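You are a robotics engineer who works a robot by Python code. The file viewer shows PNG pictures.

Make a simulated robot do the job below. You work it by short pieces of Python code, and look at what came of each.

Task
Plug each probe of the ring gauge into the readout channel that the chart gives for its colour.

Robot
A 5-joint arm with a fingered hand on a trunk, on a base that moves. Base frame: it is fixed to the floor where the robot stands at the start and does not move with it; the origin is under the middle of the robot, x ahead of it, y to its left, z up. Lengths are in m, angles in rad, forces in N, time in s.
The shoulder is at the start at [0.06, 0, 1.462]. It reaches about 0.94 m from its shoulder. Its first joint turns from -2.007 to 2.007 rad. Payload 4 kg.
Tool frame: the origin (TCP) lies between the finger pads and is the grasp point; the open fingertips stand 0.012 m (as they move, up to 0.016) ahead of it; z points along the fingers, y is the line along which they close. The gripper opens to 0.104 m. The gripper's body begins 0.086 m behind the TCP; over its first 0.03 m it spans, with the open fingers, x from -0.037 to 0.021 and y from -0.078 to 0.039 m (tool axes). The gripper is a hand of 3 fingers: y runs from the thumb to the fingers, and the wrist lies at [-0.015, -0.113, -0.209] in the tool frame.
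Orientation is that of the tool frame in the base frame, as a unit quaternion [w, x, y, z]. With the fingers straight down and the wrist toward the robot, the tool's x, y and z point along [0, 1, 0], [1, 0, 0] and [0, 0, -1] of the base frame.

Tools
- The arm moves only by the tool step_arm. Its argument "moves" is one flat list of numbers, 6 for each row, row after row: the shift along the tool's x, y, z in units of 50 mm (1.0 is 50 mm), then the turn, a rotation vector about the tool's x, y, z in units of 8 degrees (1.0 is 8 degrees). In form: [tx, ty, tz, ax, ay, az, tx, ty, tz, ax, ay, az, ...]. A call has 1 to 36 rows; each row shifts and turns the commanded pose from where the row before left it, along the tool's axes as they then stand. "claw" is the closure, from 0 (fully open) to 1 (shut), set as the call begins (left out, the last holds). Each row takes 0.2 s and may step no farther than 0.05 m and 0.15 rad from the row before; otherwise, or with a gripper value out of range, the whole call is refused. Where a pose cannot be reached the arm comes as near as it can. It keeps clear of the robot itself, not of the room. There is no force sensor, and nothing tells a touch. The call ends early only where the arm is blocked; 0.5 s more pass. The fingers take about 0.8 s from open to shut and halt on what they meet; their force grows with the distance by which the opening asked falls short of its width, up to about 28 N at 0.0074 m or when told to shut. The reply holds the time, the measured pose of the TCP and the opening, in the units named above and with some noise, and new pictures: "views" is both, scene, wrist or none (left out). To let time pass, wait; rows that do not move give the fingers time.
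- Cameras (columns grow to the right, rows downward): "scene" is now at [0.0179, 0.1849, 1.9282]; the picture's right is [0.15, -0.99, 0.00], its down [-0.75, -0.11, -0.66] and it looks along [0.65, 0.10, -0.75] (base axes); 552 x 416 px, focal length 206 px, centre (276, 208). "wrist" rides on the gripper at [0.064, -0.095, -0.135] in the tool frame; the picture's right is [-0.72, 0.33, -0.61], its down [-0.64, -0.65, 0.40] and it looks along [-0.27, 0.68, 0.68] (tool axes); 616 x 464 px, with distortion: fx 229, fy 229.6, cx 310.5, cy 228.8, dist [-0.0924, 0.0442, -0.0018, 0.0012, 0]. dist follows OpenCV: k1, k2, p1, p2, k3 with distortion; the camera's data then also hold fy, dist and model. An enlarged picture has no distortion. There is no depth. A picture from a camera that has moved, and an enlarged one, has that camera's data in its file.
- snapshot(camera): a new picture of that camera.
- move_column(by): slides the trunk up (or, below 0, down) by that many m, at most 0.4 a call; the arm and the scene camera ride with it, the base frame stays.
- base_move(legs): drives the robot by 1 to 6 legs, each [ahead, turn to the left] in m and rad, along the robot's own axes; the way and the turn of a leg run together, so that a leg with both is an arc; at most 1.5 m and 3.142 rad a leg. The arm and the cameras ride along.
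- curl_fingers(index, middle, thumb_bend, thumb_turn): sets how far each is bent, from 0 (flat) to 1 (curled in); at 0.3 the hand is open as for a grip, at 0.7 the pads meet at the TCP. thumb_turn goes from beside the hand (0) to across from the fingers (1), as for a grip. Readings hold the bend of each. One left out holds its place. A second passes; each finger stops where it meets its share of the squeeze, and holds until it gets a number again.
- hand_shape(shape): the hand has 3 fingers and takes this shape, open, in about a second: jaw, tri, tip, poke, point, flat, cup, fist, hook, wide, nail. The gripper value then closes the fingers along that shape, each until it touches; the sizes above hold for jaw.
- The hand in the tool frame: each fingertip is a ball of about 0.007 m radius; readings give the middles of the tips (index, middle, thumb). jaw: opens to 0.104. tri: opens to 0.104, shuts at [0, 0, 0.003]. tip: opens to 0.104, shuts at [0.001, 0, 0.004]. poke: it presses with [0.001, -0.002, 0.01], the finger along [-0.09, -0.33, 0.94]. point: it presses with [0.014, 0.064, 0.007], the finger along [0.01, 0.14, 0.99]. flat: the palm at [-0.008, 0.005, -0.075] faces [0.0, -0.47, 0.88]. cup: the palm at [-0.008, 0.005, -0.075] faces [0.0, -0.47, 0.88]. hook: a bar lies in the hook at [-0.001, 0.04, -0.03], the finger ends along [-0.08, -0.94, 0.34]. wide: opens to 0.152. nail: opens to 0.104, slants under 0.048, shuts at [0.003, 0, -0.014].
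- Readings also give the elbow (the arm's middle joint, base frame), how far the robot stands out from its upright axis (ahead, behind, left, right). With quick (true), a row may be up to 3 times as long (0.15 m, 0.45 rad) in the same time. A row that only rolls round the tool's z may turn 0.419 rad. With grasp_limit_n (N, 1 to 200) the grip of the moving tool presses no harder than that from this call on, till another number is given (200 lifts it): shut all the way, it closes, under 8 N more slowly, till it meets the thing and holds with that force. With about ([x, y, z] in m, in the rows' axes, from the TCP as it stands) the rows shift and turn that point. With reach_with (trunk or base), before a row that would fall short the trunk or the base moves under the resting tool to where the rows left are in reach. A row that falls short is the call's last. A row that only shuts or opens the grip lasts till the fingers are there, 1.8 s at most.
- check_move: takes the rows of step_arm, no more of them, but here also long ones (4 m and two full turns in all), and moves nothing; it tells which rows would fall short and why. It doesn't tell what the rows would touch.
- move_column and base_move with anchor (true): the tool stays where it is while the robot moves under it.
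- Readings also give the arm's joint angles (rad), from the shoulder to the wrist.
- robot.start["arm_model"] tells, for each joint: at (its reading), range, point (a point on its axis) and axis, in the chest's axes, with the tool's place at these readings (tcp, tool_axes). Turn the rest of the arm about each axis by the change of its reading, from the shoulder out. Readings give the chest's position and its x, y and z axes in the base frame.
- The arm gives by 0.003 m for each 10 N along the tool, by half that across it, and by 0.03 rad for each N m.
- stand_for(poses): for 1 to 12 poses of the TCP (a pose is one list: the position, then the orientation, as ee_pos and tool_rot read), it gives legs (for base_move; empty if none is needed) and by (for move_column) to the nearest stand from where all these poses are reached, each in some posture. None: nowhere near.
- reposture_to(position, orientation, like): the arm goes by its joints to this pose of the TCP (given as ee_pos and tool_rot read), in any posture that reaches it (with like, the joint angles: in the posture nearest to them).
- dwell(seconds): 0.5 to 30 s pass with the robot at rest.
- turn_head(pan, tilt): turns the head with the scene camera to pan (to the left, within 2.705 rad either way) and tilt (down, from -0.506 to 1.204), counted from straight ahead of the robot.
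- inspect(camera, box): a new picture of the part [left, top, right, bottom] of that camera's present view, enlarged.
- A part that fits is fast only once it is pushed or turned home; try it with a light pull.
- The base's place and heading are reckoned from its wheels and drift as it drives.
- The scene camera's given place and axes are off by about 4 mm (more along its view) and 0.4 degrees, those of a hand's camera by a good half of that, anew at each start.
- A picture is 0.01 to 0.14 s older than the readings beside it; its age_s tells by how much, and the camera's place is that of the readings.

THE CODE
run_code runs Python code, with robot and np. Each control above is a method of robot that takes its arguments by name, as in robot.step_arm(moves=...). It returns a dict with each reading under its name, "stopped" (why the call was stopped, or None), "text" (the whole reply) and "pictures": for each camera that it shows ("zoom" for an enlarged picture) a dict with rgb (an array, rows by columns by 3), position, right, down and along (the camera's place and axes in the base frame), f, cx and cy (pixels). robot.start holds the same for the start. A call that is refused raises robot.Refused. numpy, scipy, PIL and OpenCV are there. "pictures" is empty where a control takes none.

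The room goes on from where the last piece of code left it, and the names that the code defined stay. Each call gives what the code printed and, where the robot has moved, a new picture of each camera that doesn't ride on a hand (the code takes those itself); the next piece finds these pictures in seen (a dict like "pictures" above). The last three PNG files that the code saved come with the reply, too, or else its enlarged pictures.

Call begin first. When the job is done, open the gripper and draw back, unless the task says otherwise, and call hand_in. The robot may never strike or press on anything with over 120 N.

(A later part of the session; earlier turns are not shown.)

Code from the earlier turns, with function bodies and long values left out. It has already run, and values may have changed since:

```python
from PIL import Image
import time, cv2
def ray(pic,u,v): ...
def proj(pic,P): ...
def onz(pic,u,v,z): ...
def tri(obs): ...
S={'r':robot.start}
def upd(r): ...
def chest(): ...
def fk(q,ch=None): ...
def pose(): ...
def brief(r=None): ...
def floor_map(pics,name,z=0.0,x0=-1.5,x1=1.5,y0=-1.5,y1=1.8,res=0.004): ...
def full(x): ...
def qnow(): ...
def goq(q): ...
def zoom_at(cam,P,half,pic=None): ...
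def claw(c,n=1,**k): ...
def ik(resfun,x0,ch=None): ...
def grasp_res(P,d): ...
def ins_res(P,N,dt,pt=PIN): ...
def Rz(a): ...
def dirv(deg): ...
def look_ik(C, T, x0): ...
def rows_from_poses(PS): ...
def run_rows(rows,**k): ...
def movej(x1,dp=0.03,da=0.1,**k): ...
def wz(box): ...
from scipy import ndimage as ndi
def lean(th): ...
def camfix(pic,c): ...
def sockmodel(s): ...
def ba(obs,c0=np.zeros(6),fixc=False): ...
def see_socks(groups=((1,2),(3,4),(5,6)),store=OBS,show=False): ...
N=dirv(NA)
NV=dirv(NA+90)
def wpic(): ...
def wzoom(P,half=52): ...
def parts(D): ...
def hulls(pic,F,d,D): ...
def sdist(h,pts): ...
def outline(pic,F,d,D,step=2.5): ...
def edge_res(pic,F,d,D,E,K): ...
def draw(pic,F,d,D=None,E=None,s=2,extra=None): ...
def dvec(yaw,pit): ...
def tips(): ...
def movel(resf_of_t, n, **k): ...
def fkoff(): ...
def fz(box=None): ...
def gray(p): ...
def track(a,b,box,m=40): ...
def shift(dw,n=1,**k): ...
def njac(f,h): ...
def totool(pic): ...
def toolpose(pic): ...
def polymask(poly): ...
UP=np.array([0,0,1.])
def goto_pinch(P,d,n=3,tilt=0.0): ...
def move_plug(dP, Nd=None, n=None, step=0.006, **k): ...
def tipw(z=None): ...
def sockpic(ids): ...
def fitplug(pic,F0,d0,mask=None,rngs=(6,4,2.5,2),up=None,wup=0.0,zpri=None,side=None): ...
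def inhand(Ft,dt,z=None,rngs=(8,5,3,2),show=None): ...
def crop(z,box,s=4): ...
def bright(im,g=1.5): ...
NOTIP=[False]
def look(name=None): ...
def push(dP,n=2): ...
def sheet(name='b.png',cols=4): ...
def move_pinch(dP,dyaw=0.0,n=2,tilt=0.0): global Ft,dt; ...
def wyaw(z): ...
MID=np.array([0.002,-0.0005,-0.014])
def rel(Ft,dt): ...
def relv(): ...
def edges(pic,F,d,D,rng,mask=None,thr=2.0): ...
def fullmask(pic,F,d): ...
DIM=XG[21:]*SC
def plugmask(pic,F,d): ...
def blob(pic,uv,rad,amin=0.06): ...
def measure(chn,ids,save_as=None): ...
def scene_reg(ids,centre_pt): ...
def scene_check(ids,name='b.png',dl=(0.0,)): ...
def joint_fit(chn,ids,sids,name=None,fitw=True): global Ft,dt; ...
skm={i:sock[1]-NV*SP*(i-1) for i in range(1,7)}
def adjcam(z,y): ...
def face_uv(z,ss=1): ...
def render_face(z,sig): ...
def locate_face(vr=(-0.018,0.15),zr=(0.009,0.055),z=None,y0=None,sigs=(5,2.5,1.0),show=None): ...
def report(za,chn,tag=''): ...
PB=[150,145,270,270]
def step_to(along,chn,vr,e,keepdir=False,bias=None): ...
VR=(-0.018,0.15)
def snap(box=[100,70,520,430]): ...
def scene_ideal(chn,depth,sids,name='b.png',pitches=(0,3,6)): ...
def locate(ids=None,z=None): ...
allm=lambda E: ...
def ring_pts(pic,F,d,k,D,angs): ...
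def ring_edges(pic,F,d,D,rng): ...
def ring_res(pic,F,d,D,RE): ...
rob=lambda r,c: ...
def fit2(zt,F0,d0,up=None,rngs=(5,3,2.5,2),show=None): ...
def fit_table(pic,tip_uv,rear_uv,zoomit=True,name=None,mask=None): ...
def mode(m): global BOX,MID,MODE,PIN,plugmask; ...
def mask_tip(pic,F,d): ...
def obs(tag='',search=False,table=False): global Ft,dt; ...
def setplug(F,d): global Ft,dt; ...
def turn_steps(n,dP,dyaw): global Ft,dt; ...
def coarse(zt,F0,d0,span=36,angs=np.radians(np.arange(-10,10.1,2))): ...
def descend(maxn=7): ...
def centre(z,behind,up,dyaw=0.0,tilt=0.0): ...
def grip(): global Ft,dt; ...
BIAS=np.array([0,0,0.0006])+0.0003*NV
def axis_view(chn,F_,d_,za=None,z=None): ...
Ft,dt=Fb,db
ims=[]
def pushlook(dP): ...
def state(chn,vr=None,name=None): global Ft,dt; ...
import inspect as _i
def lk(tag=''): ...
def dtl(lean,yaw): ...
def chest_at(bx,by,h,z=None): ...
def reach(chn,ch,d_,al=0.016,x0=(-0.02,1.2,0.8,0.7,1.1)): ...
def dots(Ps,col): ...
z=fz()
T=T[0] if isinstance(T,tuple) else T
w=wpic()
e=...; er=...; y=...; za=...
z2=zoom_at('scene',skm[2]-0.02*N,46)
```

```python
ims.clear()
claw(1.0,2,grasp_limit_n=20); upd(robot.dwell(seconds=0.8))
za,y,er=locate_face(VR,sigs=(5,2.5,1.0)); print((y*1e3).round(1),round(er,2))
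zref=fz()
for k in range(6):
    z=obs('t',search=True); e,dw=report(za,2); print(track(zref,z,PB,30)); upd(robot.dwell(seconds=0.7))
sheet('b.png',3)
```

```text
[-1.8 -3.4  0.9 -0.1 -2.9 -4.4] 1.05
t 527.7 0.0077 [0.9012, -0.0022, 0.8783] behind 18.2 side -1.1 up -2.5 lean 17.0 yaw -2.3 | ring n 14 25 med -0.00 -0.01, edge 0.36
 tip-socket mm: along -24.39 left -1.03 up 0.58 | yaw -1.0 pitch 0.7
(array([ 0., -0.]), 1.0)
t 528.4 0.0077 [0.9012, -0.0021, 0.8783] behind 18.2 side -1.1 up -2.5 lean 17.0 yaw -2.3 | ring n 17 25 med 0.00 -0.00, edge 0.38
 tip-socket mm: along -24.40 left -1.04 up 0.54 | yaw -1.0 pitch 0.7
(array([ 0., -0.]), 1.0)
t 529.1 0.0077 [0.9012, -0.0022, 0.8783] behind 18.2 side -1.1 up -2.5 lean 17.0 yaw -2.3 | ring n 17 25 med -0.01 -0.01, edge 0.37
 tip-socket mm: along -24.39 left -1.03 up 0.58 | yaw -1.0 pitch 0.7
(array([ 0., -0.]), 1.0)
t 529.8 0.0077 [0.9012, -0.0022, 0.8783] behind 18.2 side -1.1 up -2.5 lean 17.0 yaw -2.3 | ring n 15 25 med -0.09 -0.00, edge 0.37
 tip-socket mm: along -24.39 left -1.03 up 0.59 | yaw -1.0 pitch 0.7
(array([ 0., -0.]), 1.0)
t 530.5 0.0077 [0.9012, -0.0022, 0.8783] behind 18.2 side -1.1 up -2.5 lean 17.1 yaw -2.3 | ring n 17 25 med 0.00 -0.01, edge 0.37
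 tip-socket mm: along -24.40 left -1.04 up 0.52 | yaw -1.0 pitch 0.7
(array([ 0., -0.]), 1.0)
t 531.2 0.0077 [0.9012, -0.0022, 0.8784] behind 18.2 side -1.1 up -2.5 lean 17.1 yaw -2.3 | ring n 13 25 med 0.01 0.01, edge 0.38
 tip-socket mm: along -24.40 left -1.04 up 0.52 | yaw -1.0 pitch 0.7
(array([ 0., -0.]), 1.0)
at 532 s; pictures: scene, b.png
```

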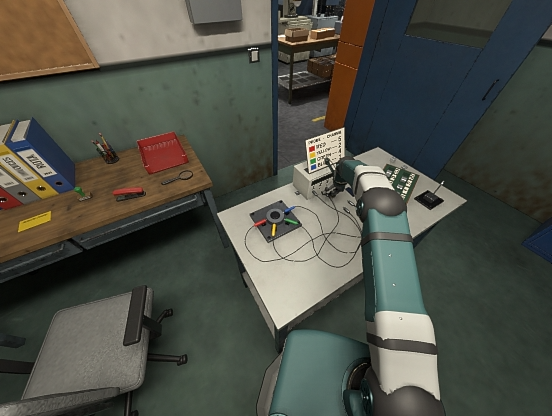

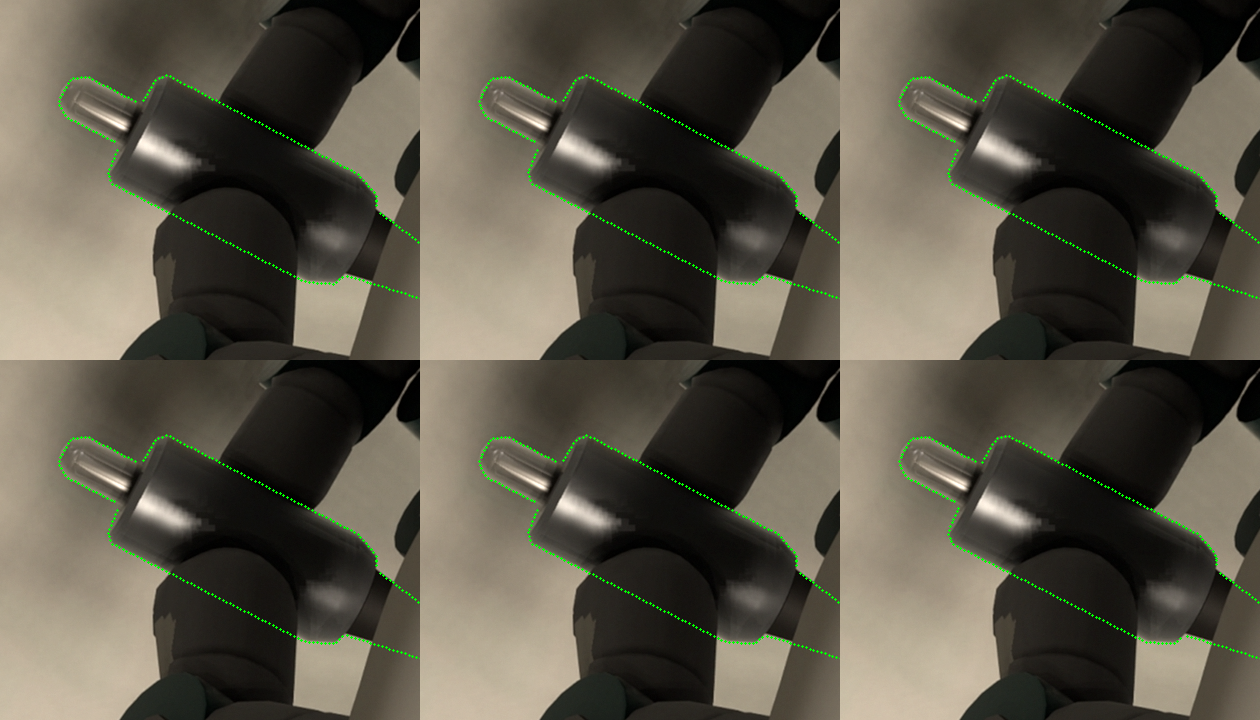

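```python
ims.clear()
Nd=N*np.cos(np.radians(1.5))+UP*np.sin(np.radians(1.5))
move_plug(-0.0025*N+np.array(BIAS)*[1,1,0.7]-e,Nd,step=0.004); upd(robot.dwell(seconds=0.7))
z=obs('-2.5',search=True); print(track(zref,z,PB,30)); zref=z; ims.clear(); snap()
for k in range(3): pushlook(0.002*N)
sheet('b.png',2)
z2=zoom_at('scene',skm[2]-0.02*N,46); Image.fromarray(cv2.resize(bright(z2['rgb'],1.3),None,fx=2,fy=2,interpolation=cv2.INTER_CUBIC)).save('a.png')
w=wpic(); Image.fromarray(cv2.resize(w['rgb'],None,fx=2,fy=2,interpolation=cv2.INTER_CUBIC)).save('c.png')
```

```text
-2.5 534.2 0.0077 [0.9233, 0.0021, 0.8773] behind 18.3 side -1.3 up -2.3 lean 16.3 yaw -2.5 | ring n 20 25 med 0.09 -0.01, edge 0.30
(array([ 0.1, -0.6]), 0.9)
[0.925, 0.001, 0.8772] 0.0077
   plug (array([-0.1, -0. ]), 1.0) idx (array([-0.,  0.]), 1.0) th (array([-0. , -0.1]), 1.0)
[0.926, 0.0008, 0.8772] 0.0077
   plug (array([ 0.9, -0.1]), 1.0) idx (array([0., 0.]), 1.0) th (array([-0.1, -0.4]), 1.0)
[0.929, -0.0003, 0.8759] 0.006
   plug (array([ 2.1, -0.7]), 0.94) idx (array([-30, -30]), 0.6) th (array([ 6.7, -8.8]), 0.97)
at 538 s; pictures: scene, b.png, a.png, c.png
```

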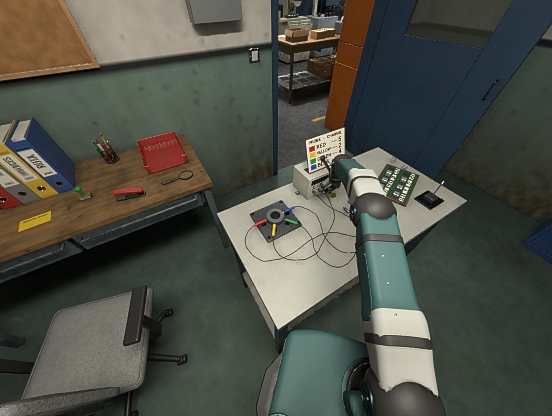

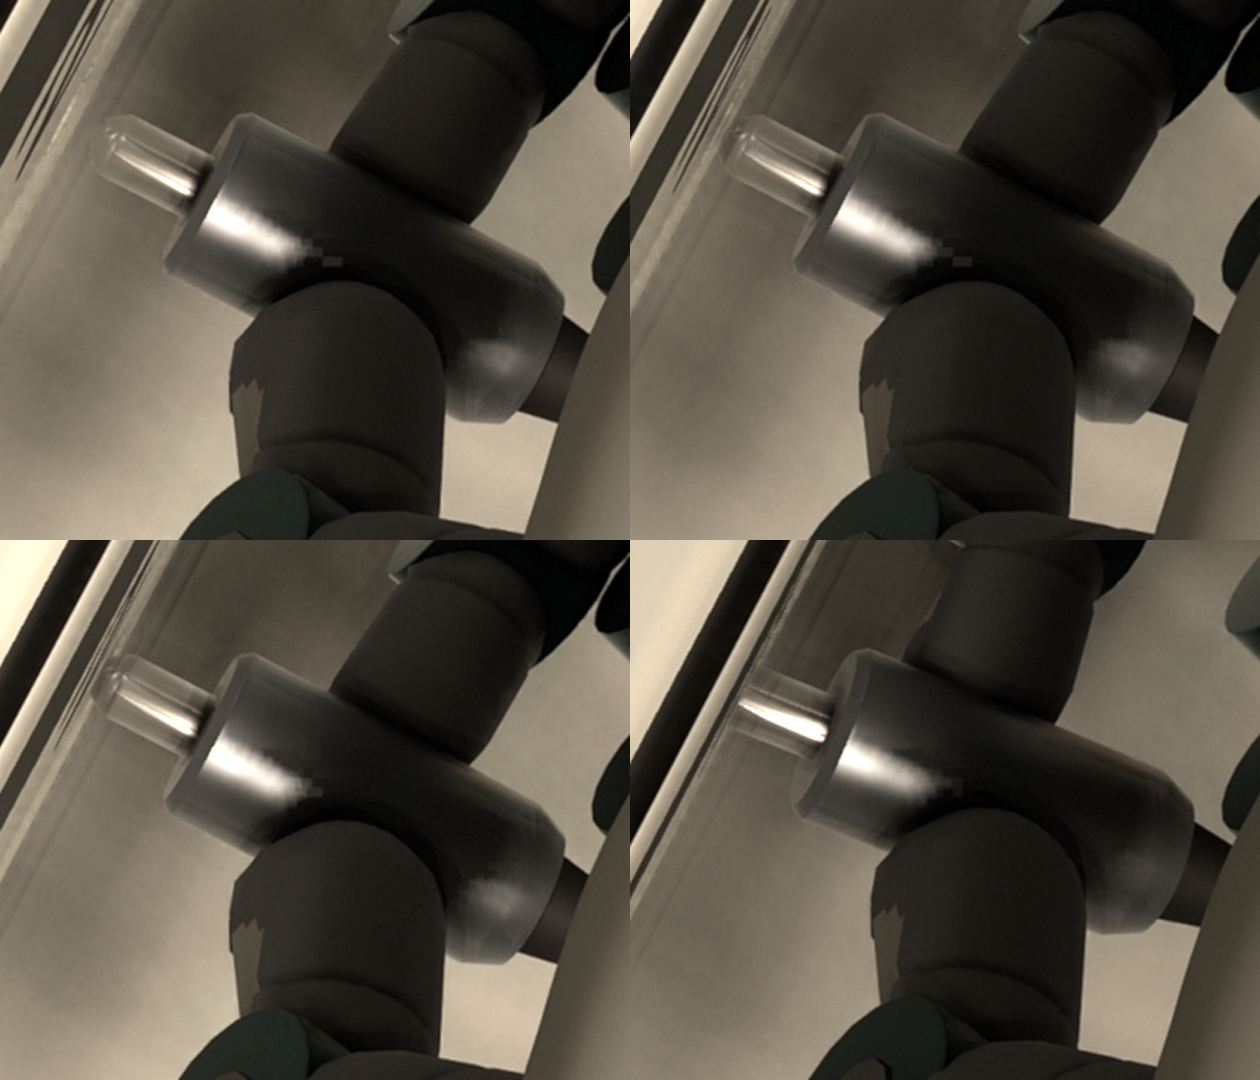

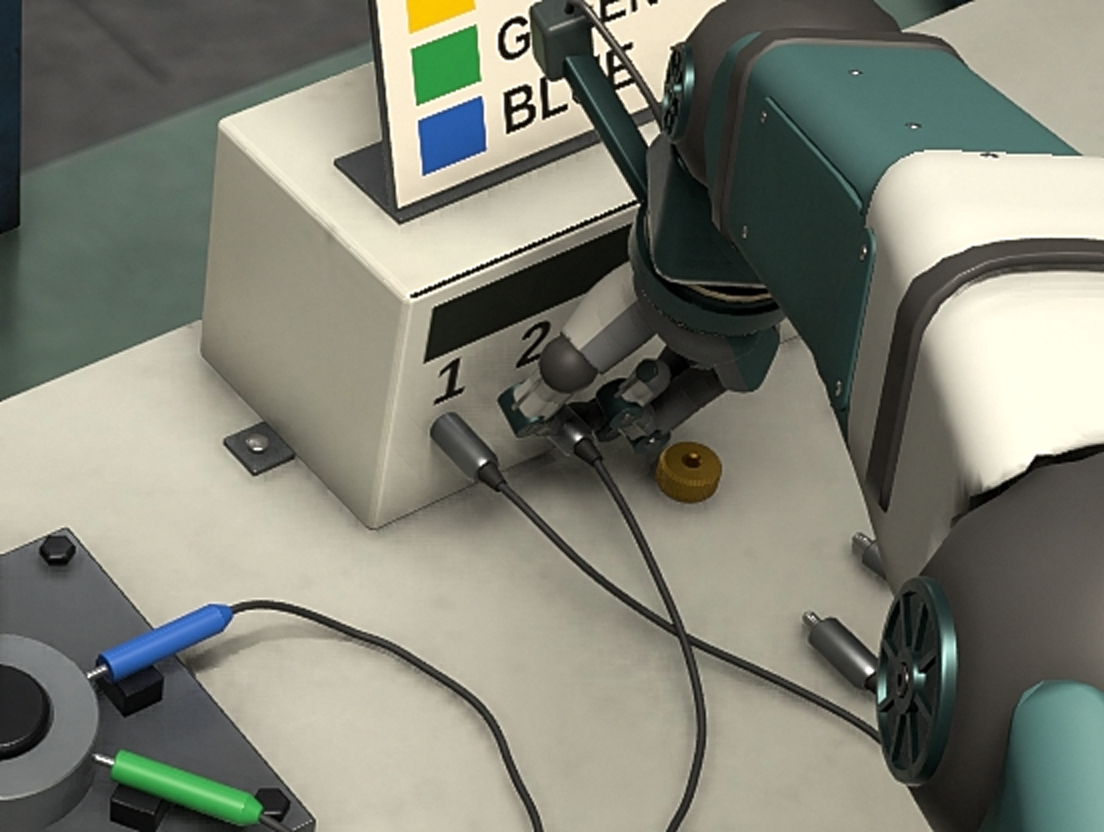

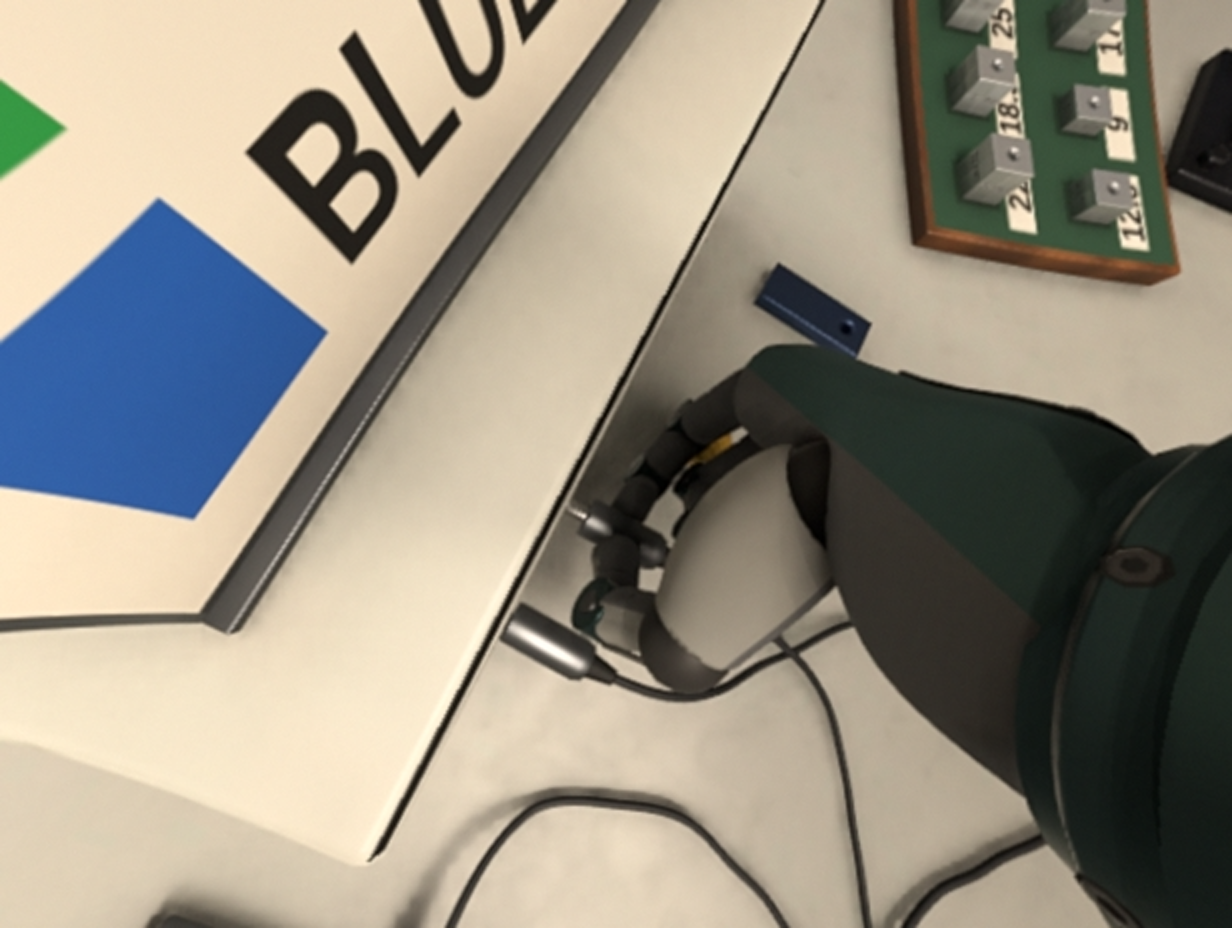

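```python
ims.clear()
z=fz(); zt=totool(z); F0,d0=Ft.copy(),dt.copy()
NOTIP[0]=-0.004
res=[]
for le in (16,10,4):
  for ya in (-2,-7):
    F_,d_=coarse(zt,F0,dtl(le,ya),span=10,angs=np.radians(np.arange(-6,6.1,1))); F_,d_,info,_=fit2(zt,F_,d_); print(le,ya,rel(F_,d_),info); res.append((F_,d_))
NOTIP[0]=False
Image.fromarray(np.hstack([bright(draw(zt,*res[i],s=2)[140:860,200:1040],1.5) for i in (0,5)])).save('a.png')
print(S['r']['text'])
```

```text
16 -2 behind 17.1 side -1.3 up -2.4 lean 15.7 yaw -1.9 ring n 22 25 med 0.10 0.08, edge 0.22
16 -7 behind 17.1 side -1.3 up -2.4 lean 15.7 yaw -1.9 ring n 22 25 med 0.10 0.08, edge 0.22
10 -2 behind 17.1 side -1.3 up -2.4 lean 15.7 yaw -1.9 ring n 22 25 med 0.11 0.08, edge 0.22
10 -7 behind 17.1 side -1.3 up -2.4 lean 15.7 yaw -1.9 ring n 22 25 med 0.11 0.08, edge 0.22
4 -2 behind 17.1 side -1.3 up -2.4 lean 15.7 yaw -1.9 ring n 22 25 med 0.10 0.07, edge 0.22
4 -7 behind 17.1 side -1.3 up -2.4 lean 15.7 yaw -1.9 ring n 22 25 med 0.08 0.08, edge 0.22
time_s: 538.0
ee_pos: [0.929, -0.0003, 0.8759]
tool_rot: [-0.252, 0.958, 0.004, 0.137]
gripper_width: 0.006
shape: nail
bend: [0.74, 1.0, 0.5, 1.0]
fingertips: [[0.009, 0.0098, -0.0124], [-0.0083, -0.0024, -0.0588], [0.0031, -0.0119, -0.0166]]
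joint angles: [-0.225, 1.203, 0.0, 0.784, 0.0, 0.86, 1.161]
elbow: [0.5499, 0.1604, 1.2088]
trunk travel left (down, up): [-0.636, 0.354]
robot x, y, heading: [0.2138, 0.3566, -0.709]
stands out: [0.826, 0.286, 0.326, 0.326]
chest position: [0.2143, 0.3544, 1.1234]
chest axes: [[0.7553, -0.6554, -0.0005], [0.6554, 0.7553, 0.0], [0.0004, -0.0004, 1.0]]
head pan, tilt: [0.3, 0.85]
at 538 s; pictures: a.png
```

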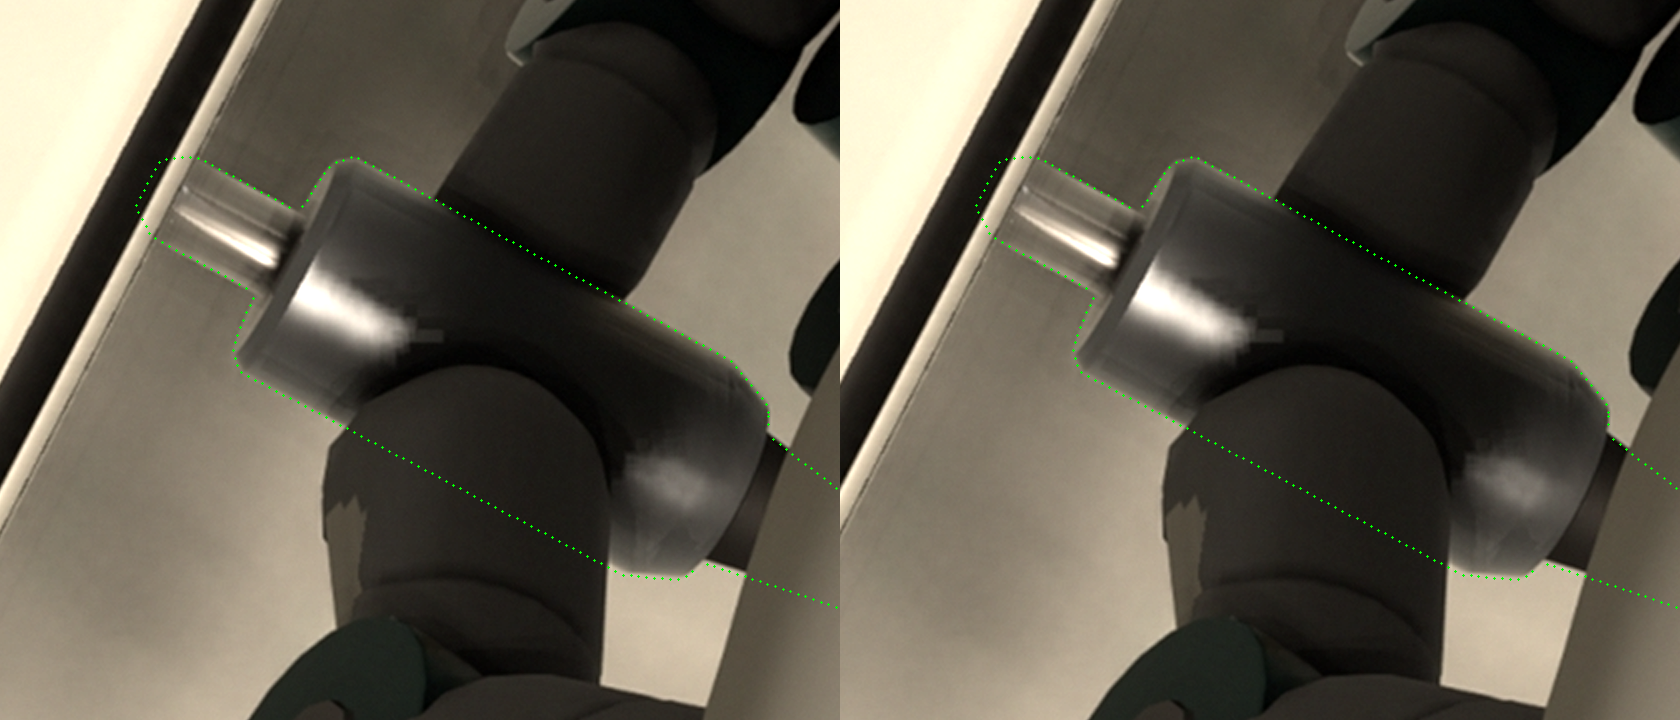

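```python
Ft,dt=res[0]
def inhand(tag=''):
    global Ft,dt
    z=fz(); zt=totool(z); NOTIP[0]=-0.002
    Ft,dt=coarse(zt,Ft,dt,span=18,angs=np.radians(np.arange(-6,6.1,1))); Ft,dt,info,_=fit2(zt,Ft,dt); NOTIP[0]=False
    p,R=toolpose(z); dw=R@dt; Fw=p+R@Ft
    print(tag,rel(Ft,dt),info,'| yaw %.1f pitch %.1f'%(np.degrees(np.arcsin(dw@NV)),np.degrees(np.arcsin(dw[2]))),'front.N %.1f'%((Fw-skm[1])@N*1e3),S['r']['gripper_width'])
    ims.append(bright(draw(zt,Ft,dt,s=1)[70:430,100:520],1.5)); return dw
def straighten(dw,g=1.0,L=0.022): return g*L*((dw@NV)*NV+dw[2]*UP)
ims.clear()
dw=inhand()
for k in range(2):
    push(straighten(dw,0.8)+0.0015*N); dw=inhand()
sheet('b.png',3)
```

```text
behind 17.1 side -1.3 up -2.4 lean 15.7 yaw -1.8 ring n 22 25 med -0.06 0.07, edge 0.23 | yaw -0.8 pitch 2.7 front.N -5.0 0.006
[0.9308, 0.0022, 0.8789] 0.0052
 behind 15.1 side -1.8 up -5.4 lean 15.4 yaw 4.3 ring n 20 22 med 0.01 0.03, edge 0.41 | yaw -6.4 pitch 0.1 front.N -6.1 0.0052
[0.9298, 0.0018, 0.8774] 0.0056
 behind 16.0 side -1.5 up -5.8 lean 17.9 yaw 2.2 ring n 7 2 med -2.85 1.32, edge 0.37 | yaw -3.3 pitch -1.1 front.N -5.3 0.0056
at 541 s; pictures: scene, b.png
```

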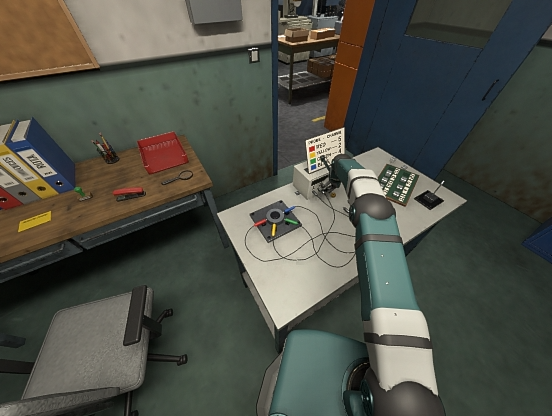

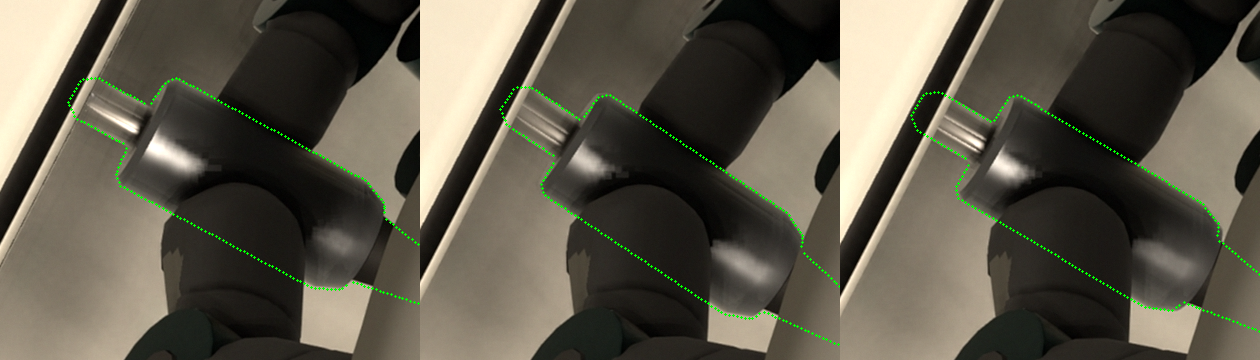

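```python
ims.clear()
for yw in (22,25,28,31):
    d_=dirv(yw); x,e_=ik(grasp_res(np.array([0.785,0.035,0.848]),d_),np.array([-0.16,0.8,1.8,-0.2,0.55])); p,R=fk(full(x)); dd=R.T@d_; print(yw,x.round(2),round(e_,4),'lean %.1f'%np.degrees(np.arctan2(dd[2],dd[0])))
move_plug(-0.004*N-0.001*UP,None,n=2,claw=1.0,grasp_limit_n=8)
move_plug(-0.02*N,None,n=4); upd(robot.dwell(seconds=0.5))
obs('out',search=True); sheet('b.png',1)
```

```text
22 [-0.17  0.85  1.96 -0.52  0.85] 0.0 lean 34.6
25 [-0.17  0.83  1.94 -0.45  0.78] 0.0 lean 30.6
28 [-0.17  0.83  1.92 -0.39  0.7 ] 0.0 lean 27.0
31 [-0.18  0.82  1.9  -0.34  0.63] 0.0 lean 23.8
out 544.0 0.0063 [0.9061, -0.0023, 0.8777] behind 16.2 side -2.2 up -5.2 lean 20.0 yaw 6.0 | ring n 14 2 med 0.11 0.21, edge 0.41
at 544 s; pictures: scene, b.png
```

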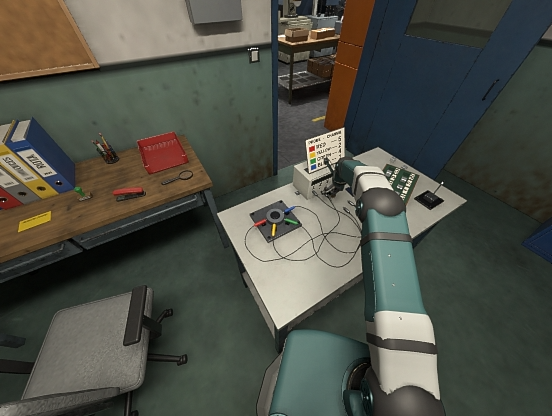

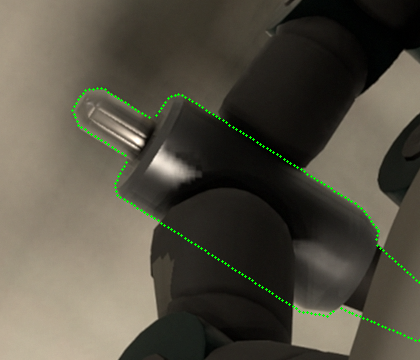

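```python
ims.clear()
d=dirv(32)
goto_pinch(np.array([0.790,0.042,0.882]),d,n=12,tilt=1.5)
goto_pinch(np.array([0.790,0.042,0.857]),d,n=4,tilt=1.5); upd(robot.dwell(seconds=0.5))
z=obs('low',search=True); wyaw(z); sheet('b.png',1)
w=wpic(); Image.fromarray(cv2.resize(w['rgb'],None,fx=2,fy=2,interpolation=cv2.INTER_CUBIC)).save('c.png')
```

```text
low 548.4 0.0063 [0.7953, 0.0456, 0.8417] behind 16.1 side -3.8 up -3.0 lean 21.7 yaw 5.9 | ring n 12 30 med -0.01 0.04, edge 0.31
   plug front [0.8035 0.0548 0.854 ] yaw 26.4 hand yaw 32.2
at 548 s; pictures: scene, b.png, c.png
```

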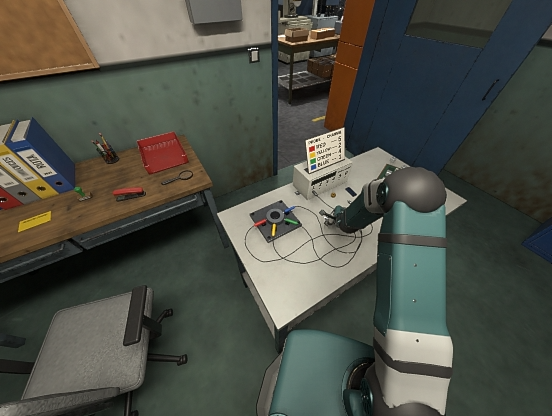

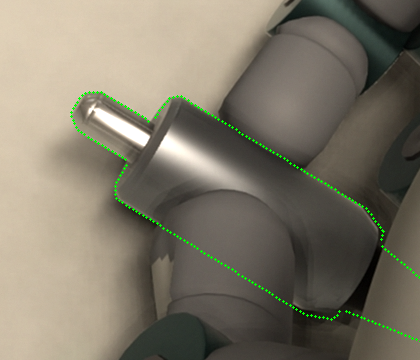

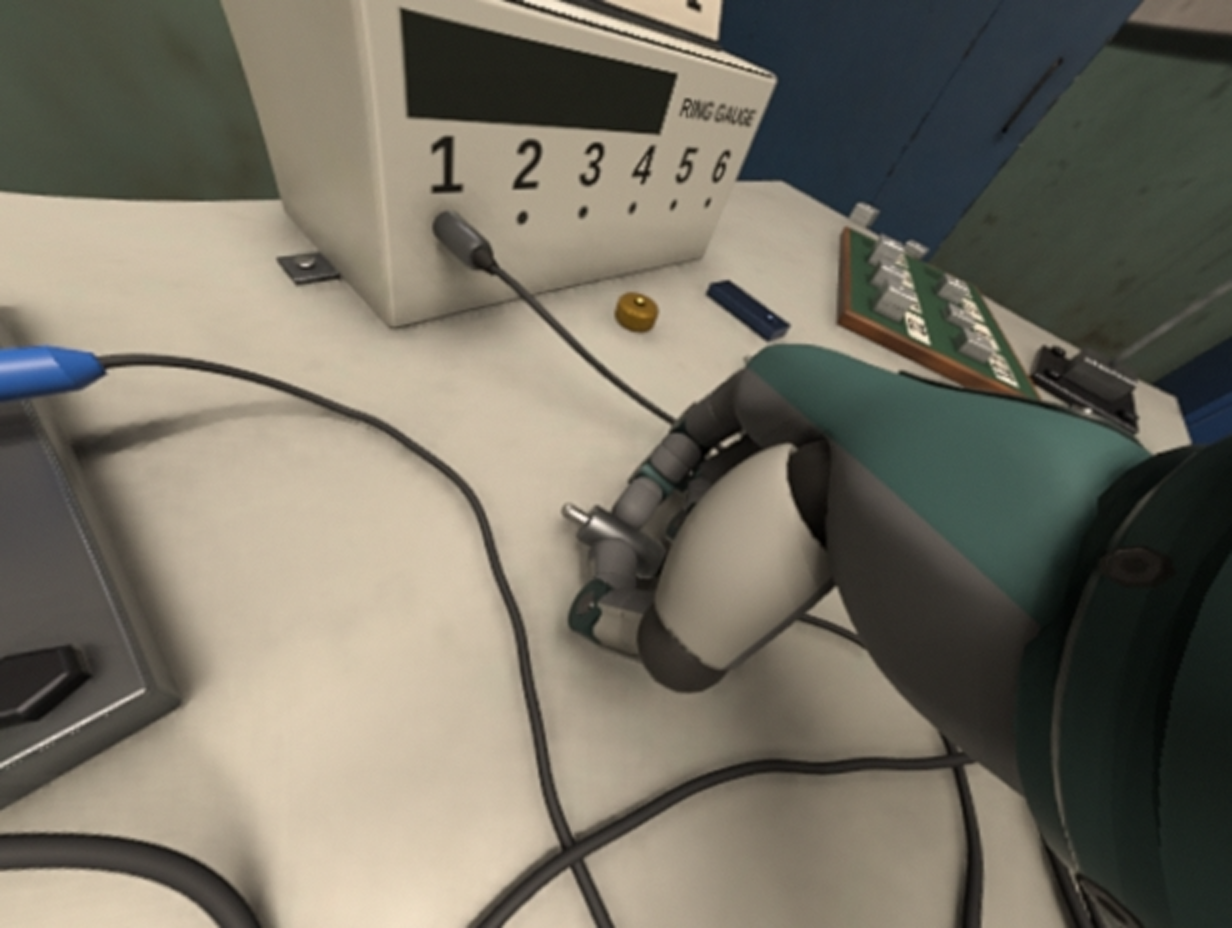

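```python
ims.clear()
move_pinch([0,0,-0.0055],0,n=3,tilt=1.5); upd(robot.dwell(seconds=0.5))
Ft=Ft+pose()[1].T@np.array([0,0,-0.0055]); z=obs('down',search=True); wyaw(z)
claw(0.76,5,grasp_limit_n=200); upd(robot.dwell(seconds=0.5)); z=obs('open',table=True); wyaw(z)
sheet('b.png',2)
```

```text
down 549.9 0.0066 [0.7949, 0.0435, 0.8367] behind 16.3 side -2.4 up -3.5 lean 24.0 yaw -0.2 | ring n 16 40 med -0.05 0.20, edge 0.22
   plug front [0.8039 0.0537 0.8477] yaw 32.4 hand yaw 32.2
open 552.3 0.0249 [0.7941, 0.0452, 0.8358] behind 16.4 side -1.3 up -2.2 lean 24.2 yaw -1.5 | ring n 16 32 med 0.06 0.11, edge 0.20
   plug front [0.8034 0.0528 0.8463] yaw 33.7 hand yaw 32.2
at 552 s; pictures: scene, b.png
```

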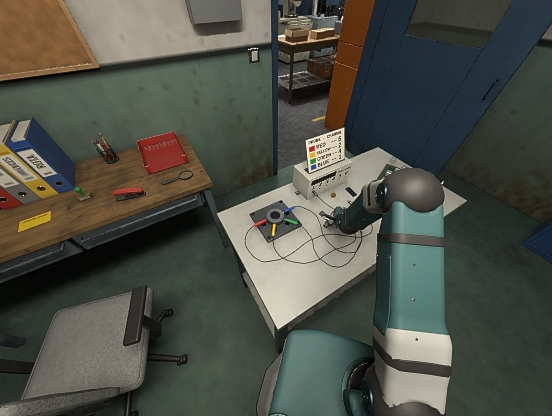

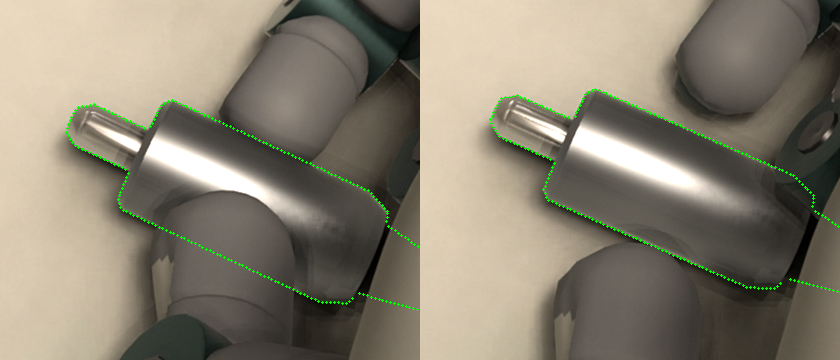

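```python
ims.clear()
def descend2(maxn=7,lim=-0.0006):
    z=obs('start',table=True); z0=z; ib=[350,60,470,190]; tb=[235,330,330,440]
    for i in range(maxn):
        move_pinch([0,0,-0.0008],n=1,tilt=1.5); upd(robot.dwell(seconds=0.5)); z=obs('down',table=True); b,c=track(z0,z,ib,15)[0],track(z0,z,tb,15)[0]; print('   ',b,c)
        if (np.abs(b).max()>1.0 and np.abs(c).max()>1.5) or np.abs(c).max()>4 or np.abs(b).max()>3 or relv()[2]>lim: break
    return z
centre(z,0.0185,-0.003,0,tilt=1.5)
z=descend2()
z=grip()
sheet('b.png',4)
```

```text
start 553.4 0.0249 [0.7913, 0.0454, 0.836] behind 17.8 side -1.0 up -3.0 lean 24.2 yaw -1.6 | ring n 16 36 med 0.10 0.10, edge 0.18
down 554.3 0.0249 [0.7921, 0.0451, 0.8352] behind 18.1 side -0.0 up -2.0 lean 24.2 yaw -1.6 | ring n 16 30 med 0.09 0.10, edge 0.20
    [ 0.2 -0.4] [ 0.  -0.1]
down 555.1 0.0249 [0.7923, 0.0452, 0.8352] behind 17.8 side -0.0 up -2.2 lean 24.2 yaw -1.7 | ring n 17 30 med 0.10 0.09, edge 0.19
    [ 0.1 -0.4] [-0.  -0.1]
down 556.3 0.0254 [0.7915, 0.0447, 0.8349] behind 18.1 side -0.2 up -1.5 lean 24.2 yaw -1.8 | ring n 16 29 med 0.10 0.10, edge 0.20
    [ 0.6 -1.3] [-0.6 -2.5]
closed 559.2 0.0098 [0.7919, 0.0441, 0.8333] behind 18.4 side -1.7 up -0.8 lean 24.0 yaw -2.9 | ring n 16 36 med -0.00 0.09, edge 0.30
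up4 559.8 0.0098 [0.7923, 0.0457, 0.8386] behind 18.4 side -1.8 up -1.5 lean 23.8 yaw -2.8 | ring n 16 40 med 0.05 0.09, edge 0.28
up9 561.2 0.0098 [0.7924, 0.0459, 0.8428] behind 18.4 side -1.8 up -1.6 lean 23.6 yaw -2.7 | ring n 16 40 med 0.04 0.09, edge 0.28
at 561 s; pictures: scene, b.png
```

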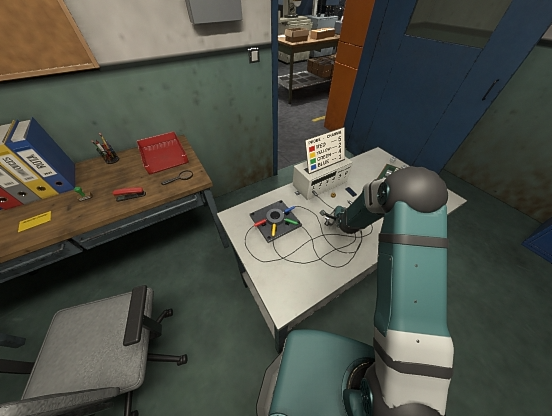

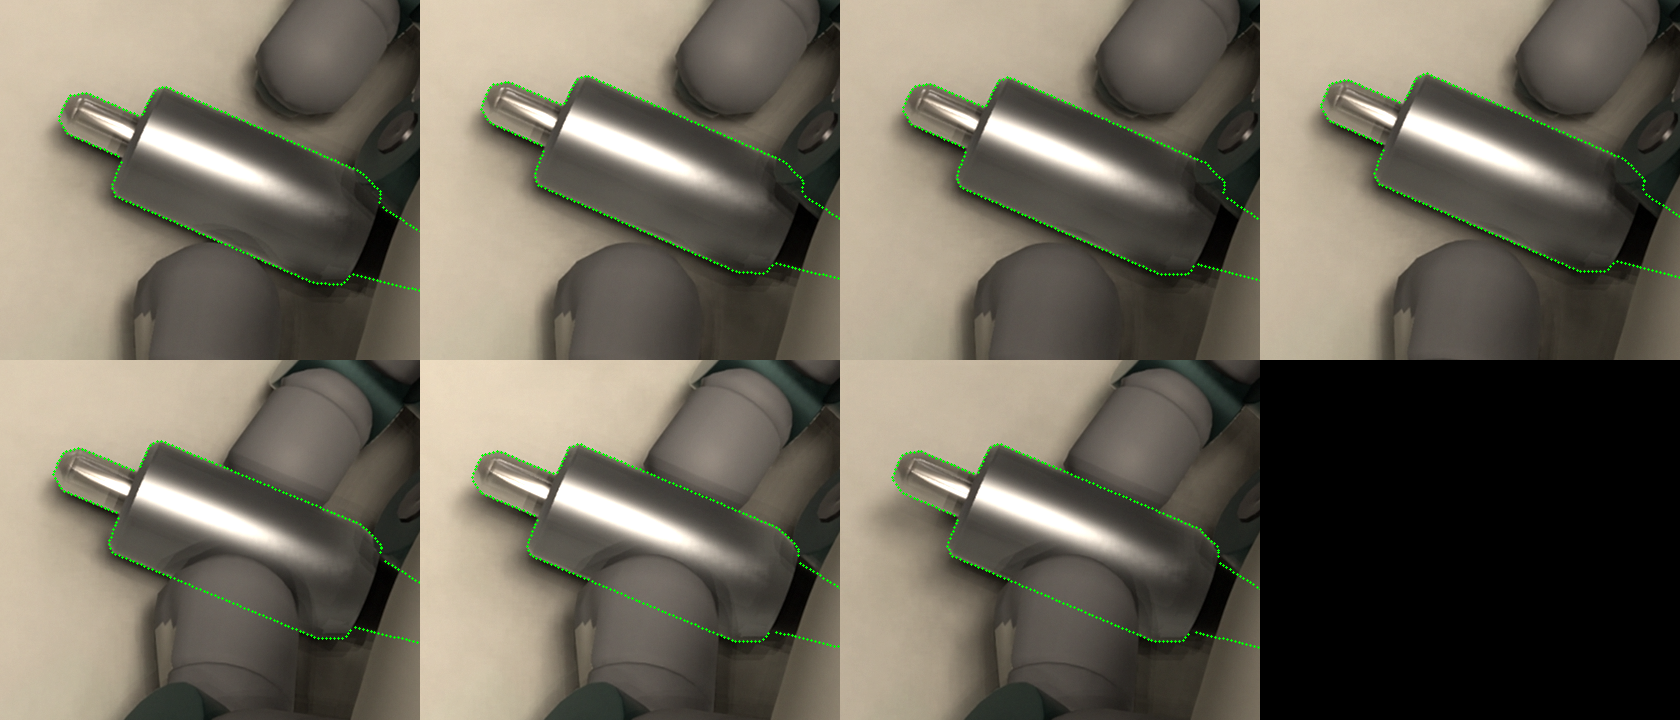

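```python
ims.clear()
claw(1.0,2,grasp_limit_n=8); upd(robot.dwell(seconds=0.6)); obs('8N',search=True)
shift([0,0,0.04],6)
T,dw=tipw(fz())
move_plug(skm[2]-0.045*N+0.010*UP-T,N); upd(robot.dwell(seconds=0.7))
obs('front',search=True)
za,y,er=locate_face(VR,sigs=(9,5,2.5,1.0)); print((y*1e3).round(1),er); e,dw=report(za,2)
zref=fz()
e,dw=step_to(-0.022,2,VR,e); obs('22',search=True); e,dw=report(S['za'],2)
sheet('b.png',3)
```

```text
8N 562.5 0.0097 [0.7924, 0.0459, 0.8428] behind 18.5 side -2.0 up -1.4 lean 23.3 yaw -3.5 | ring n 16 40 med -0.03 0.10, edge 0.31
front 570.4 0.0067 [0.8805, -0.0077, 0.8858] behind 17.9 side -6.1 up -1.5 lean 16.2 yaw 3.8 | ring n 20 0 med 0.14 0.00, edge 0.34
[-2.3 -3.2  0.2  2.1 -2.  -4. ] 0.8287255265203801
 tip-socket mm: along -48.54 left -2.71 up 13.55 | yaw -9.8 pitch 3.5
   adj [-1.9 -2.   0.9  1.6 -1.8 -3.8] res 0.98 plug in hand (array([-0.2,  0. ]), 0.95) [0.9053, -0.0051, 0.8748]
 tip-socket mm: along -20.84 left 0.36 up -0.39 | yaw -0.3 pitch -0.1
22 573.1 0.0067 [0.9053, -0.0051, 0.8748] behind 17.9 side -4.3 up -2.9 lean 16.1 yaw 3.8 | ring n 22 0 med 0.04 0.00, edge 0.32
 tip-socket mm: along -20.86 left -0.70 up -2.44 | yaw -0.3 pitch 0.0
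at 573 s; pictures: scene, b.png
```

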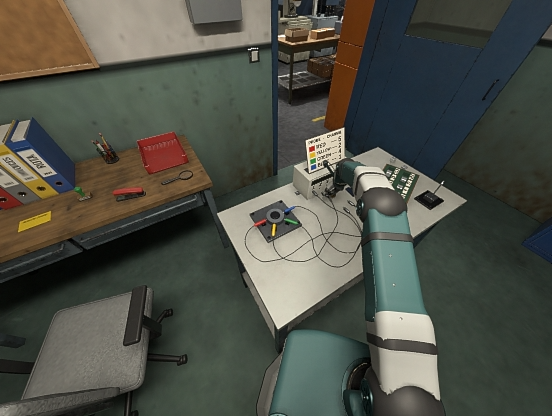

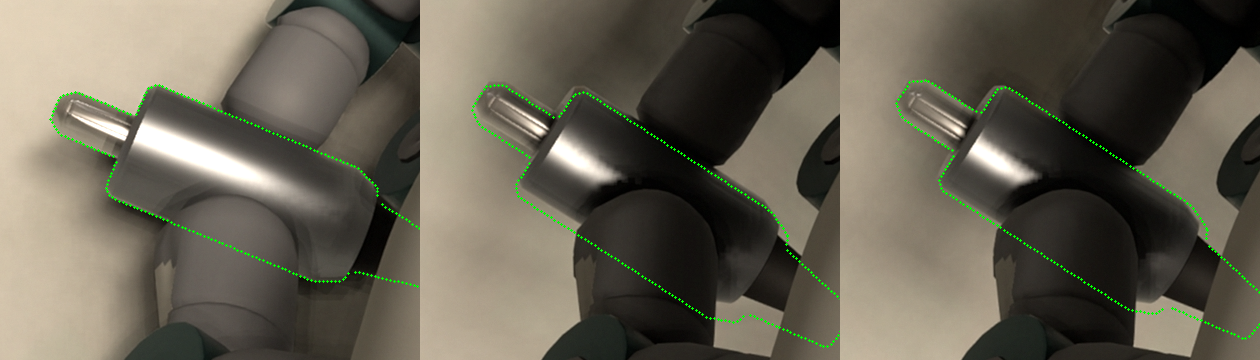

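```python
def multifit(z=None,leans=(20,12,4,-4),yaws=(-4,3),ups=(-0.002,-0.006),notip=False,show='a.png',beh=0.018):
    global Ft,dt
    z=z or fz(); zt=totool(z); NOTIP[0]=notip; out=[]
    for le in leans:
      for ya in yaws:
        for up in ups:
            d_=dtl(le,ya); upv=np.array([np.sin(np.radians(le)),0,-np.cos(np.radians(le))])
            F_,d_=coarse(zt,MID+beh*d_+up*upv+[0,-0.0015,0],d_,span=30); F_,d_,info,rr=fit2(zt,F_,d_)
            g=np.log(ndi.gaussian_filter(zt['rgb'].astype(float).mean(2),0.8)+15); gy,gx=np.gradient(g)
            P,Nn,K=outline(zt,F_,d_,DIM,1.5); ok=plugmask(zt,F_,d_)(P); P=P[ok]; Nn=Nn[ok]
            sc=np.clip(np.abs(ndi.map_coordinates(gx,P.T[::-1],order=1)*Nn[:,0]+ndi.map_coordinates(gy,P.T[::-1],order=1)*Nn[:,1]),0,0.08).mean()
            out.append((sc,F_,d_,info))
    NOTIP[0]=False; out.sort(key=lambda o:-o[0])
    for o in out[:4]: print('%.4f'%o[0],rel(o[1],o[2]),o[3])
    Ft,dt=out[0][1:3]
    if show: Image.fromarray(np.hstack([bright(cv2.resize(zt['rgb'],None,fx=2,fy=2,interpolation=cv2.INTER_CUBIC)[140:860,200:1040],1.8),bright(draw(zt,Ft,dt,s=2)[140:860,200:1040],1.8)])).save(show)
    return z
multifit(); report(S['za'],2); print(S['r']['fingertips'],S['r']['bend'])
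z2=zoom_at('scene',np.array([0.80,0.0,0.86]),56); Image.fromarray(cv2.resize(bright(z2['rgb'],1.2),None,fx=2,fy=2,interpolation=cv2.INTER_CUBIC)).save('b.png')
```

```text
0.0522 behind 16.9 side 0.4 up -9.1 lean 12.7 yaw 0.9 ring n 0 27 med 0.00 -0.01, edge 0.31
0.0521 behind 18.1 side -2.0 up -6.0 lean 13.1 yaw 1.4 ring n 16 26 med -0.03 -0.03, edge 0.29
0.0521 behind 18.1 side -2.0 up -6.0 lean 13.1 yaw 1.4 ring n 16 26 med -0.05 -0.02, edge 0.27
0.0521 behind 18.1 side -2.0 up -6.0 lean 13.1 yaw 1.4 ring n 16 26 med -0.04 -0.03, edge 0.27
 tip-socket mm: along -21.34 left -1.60 up -8.04 | yaw 0.8 pitch 4.3
[[0.0043, 0.0095, -0.0135], [-0.0088, -0.0035, -0.054], [0.0031, -0.0145, -0.0156]] [0.74, 0.98, 0.5, 1.0]
at 573 s; pictures: a.png, b.png
```

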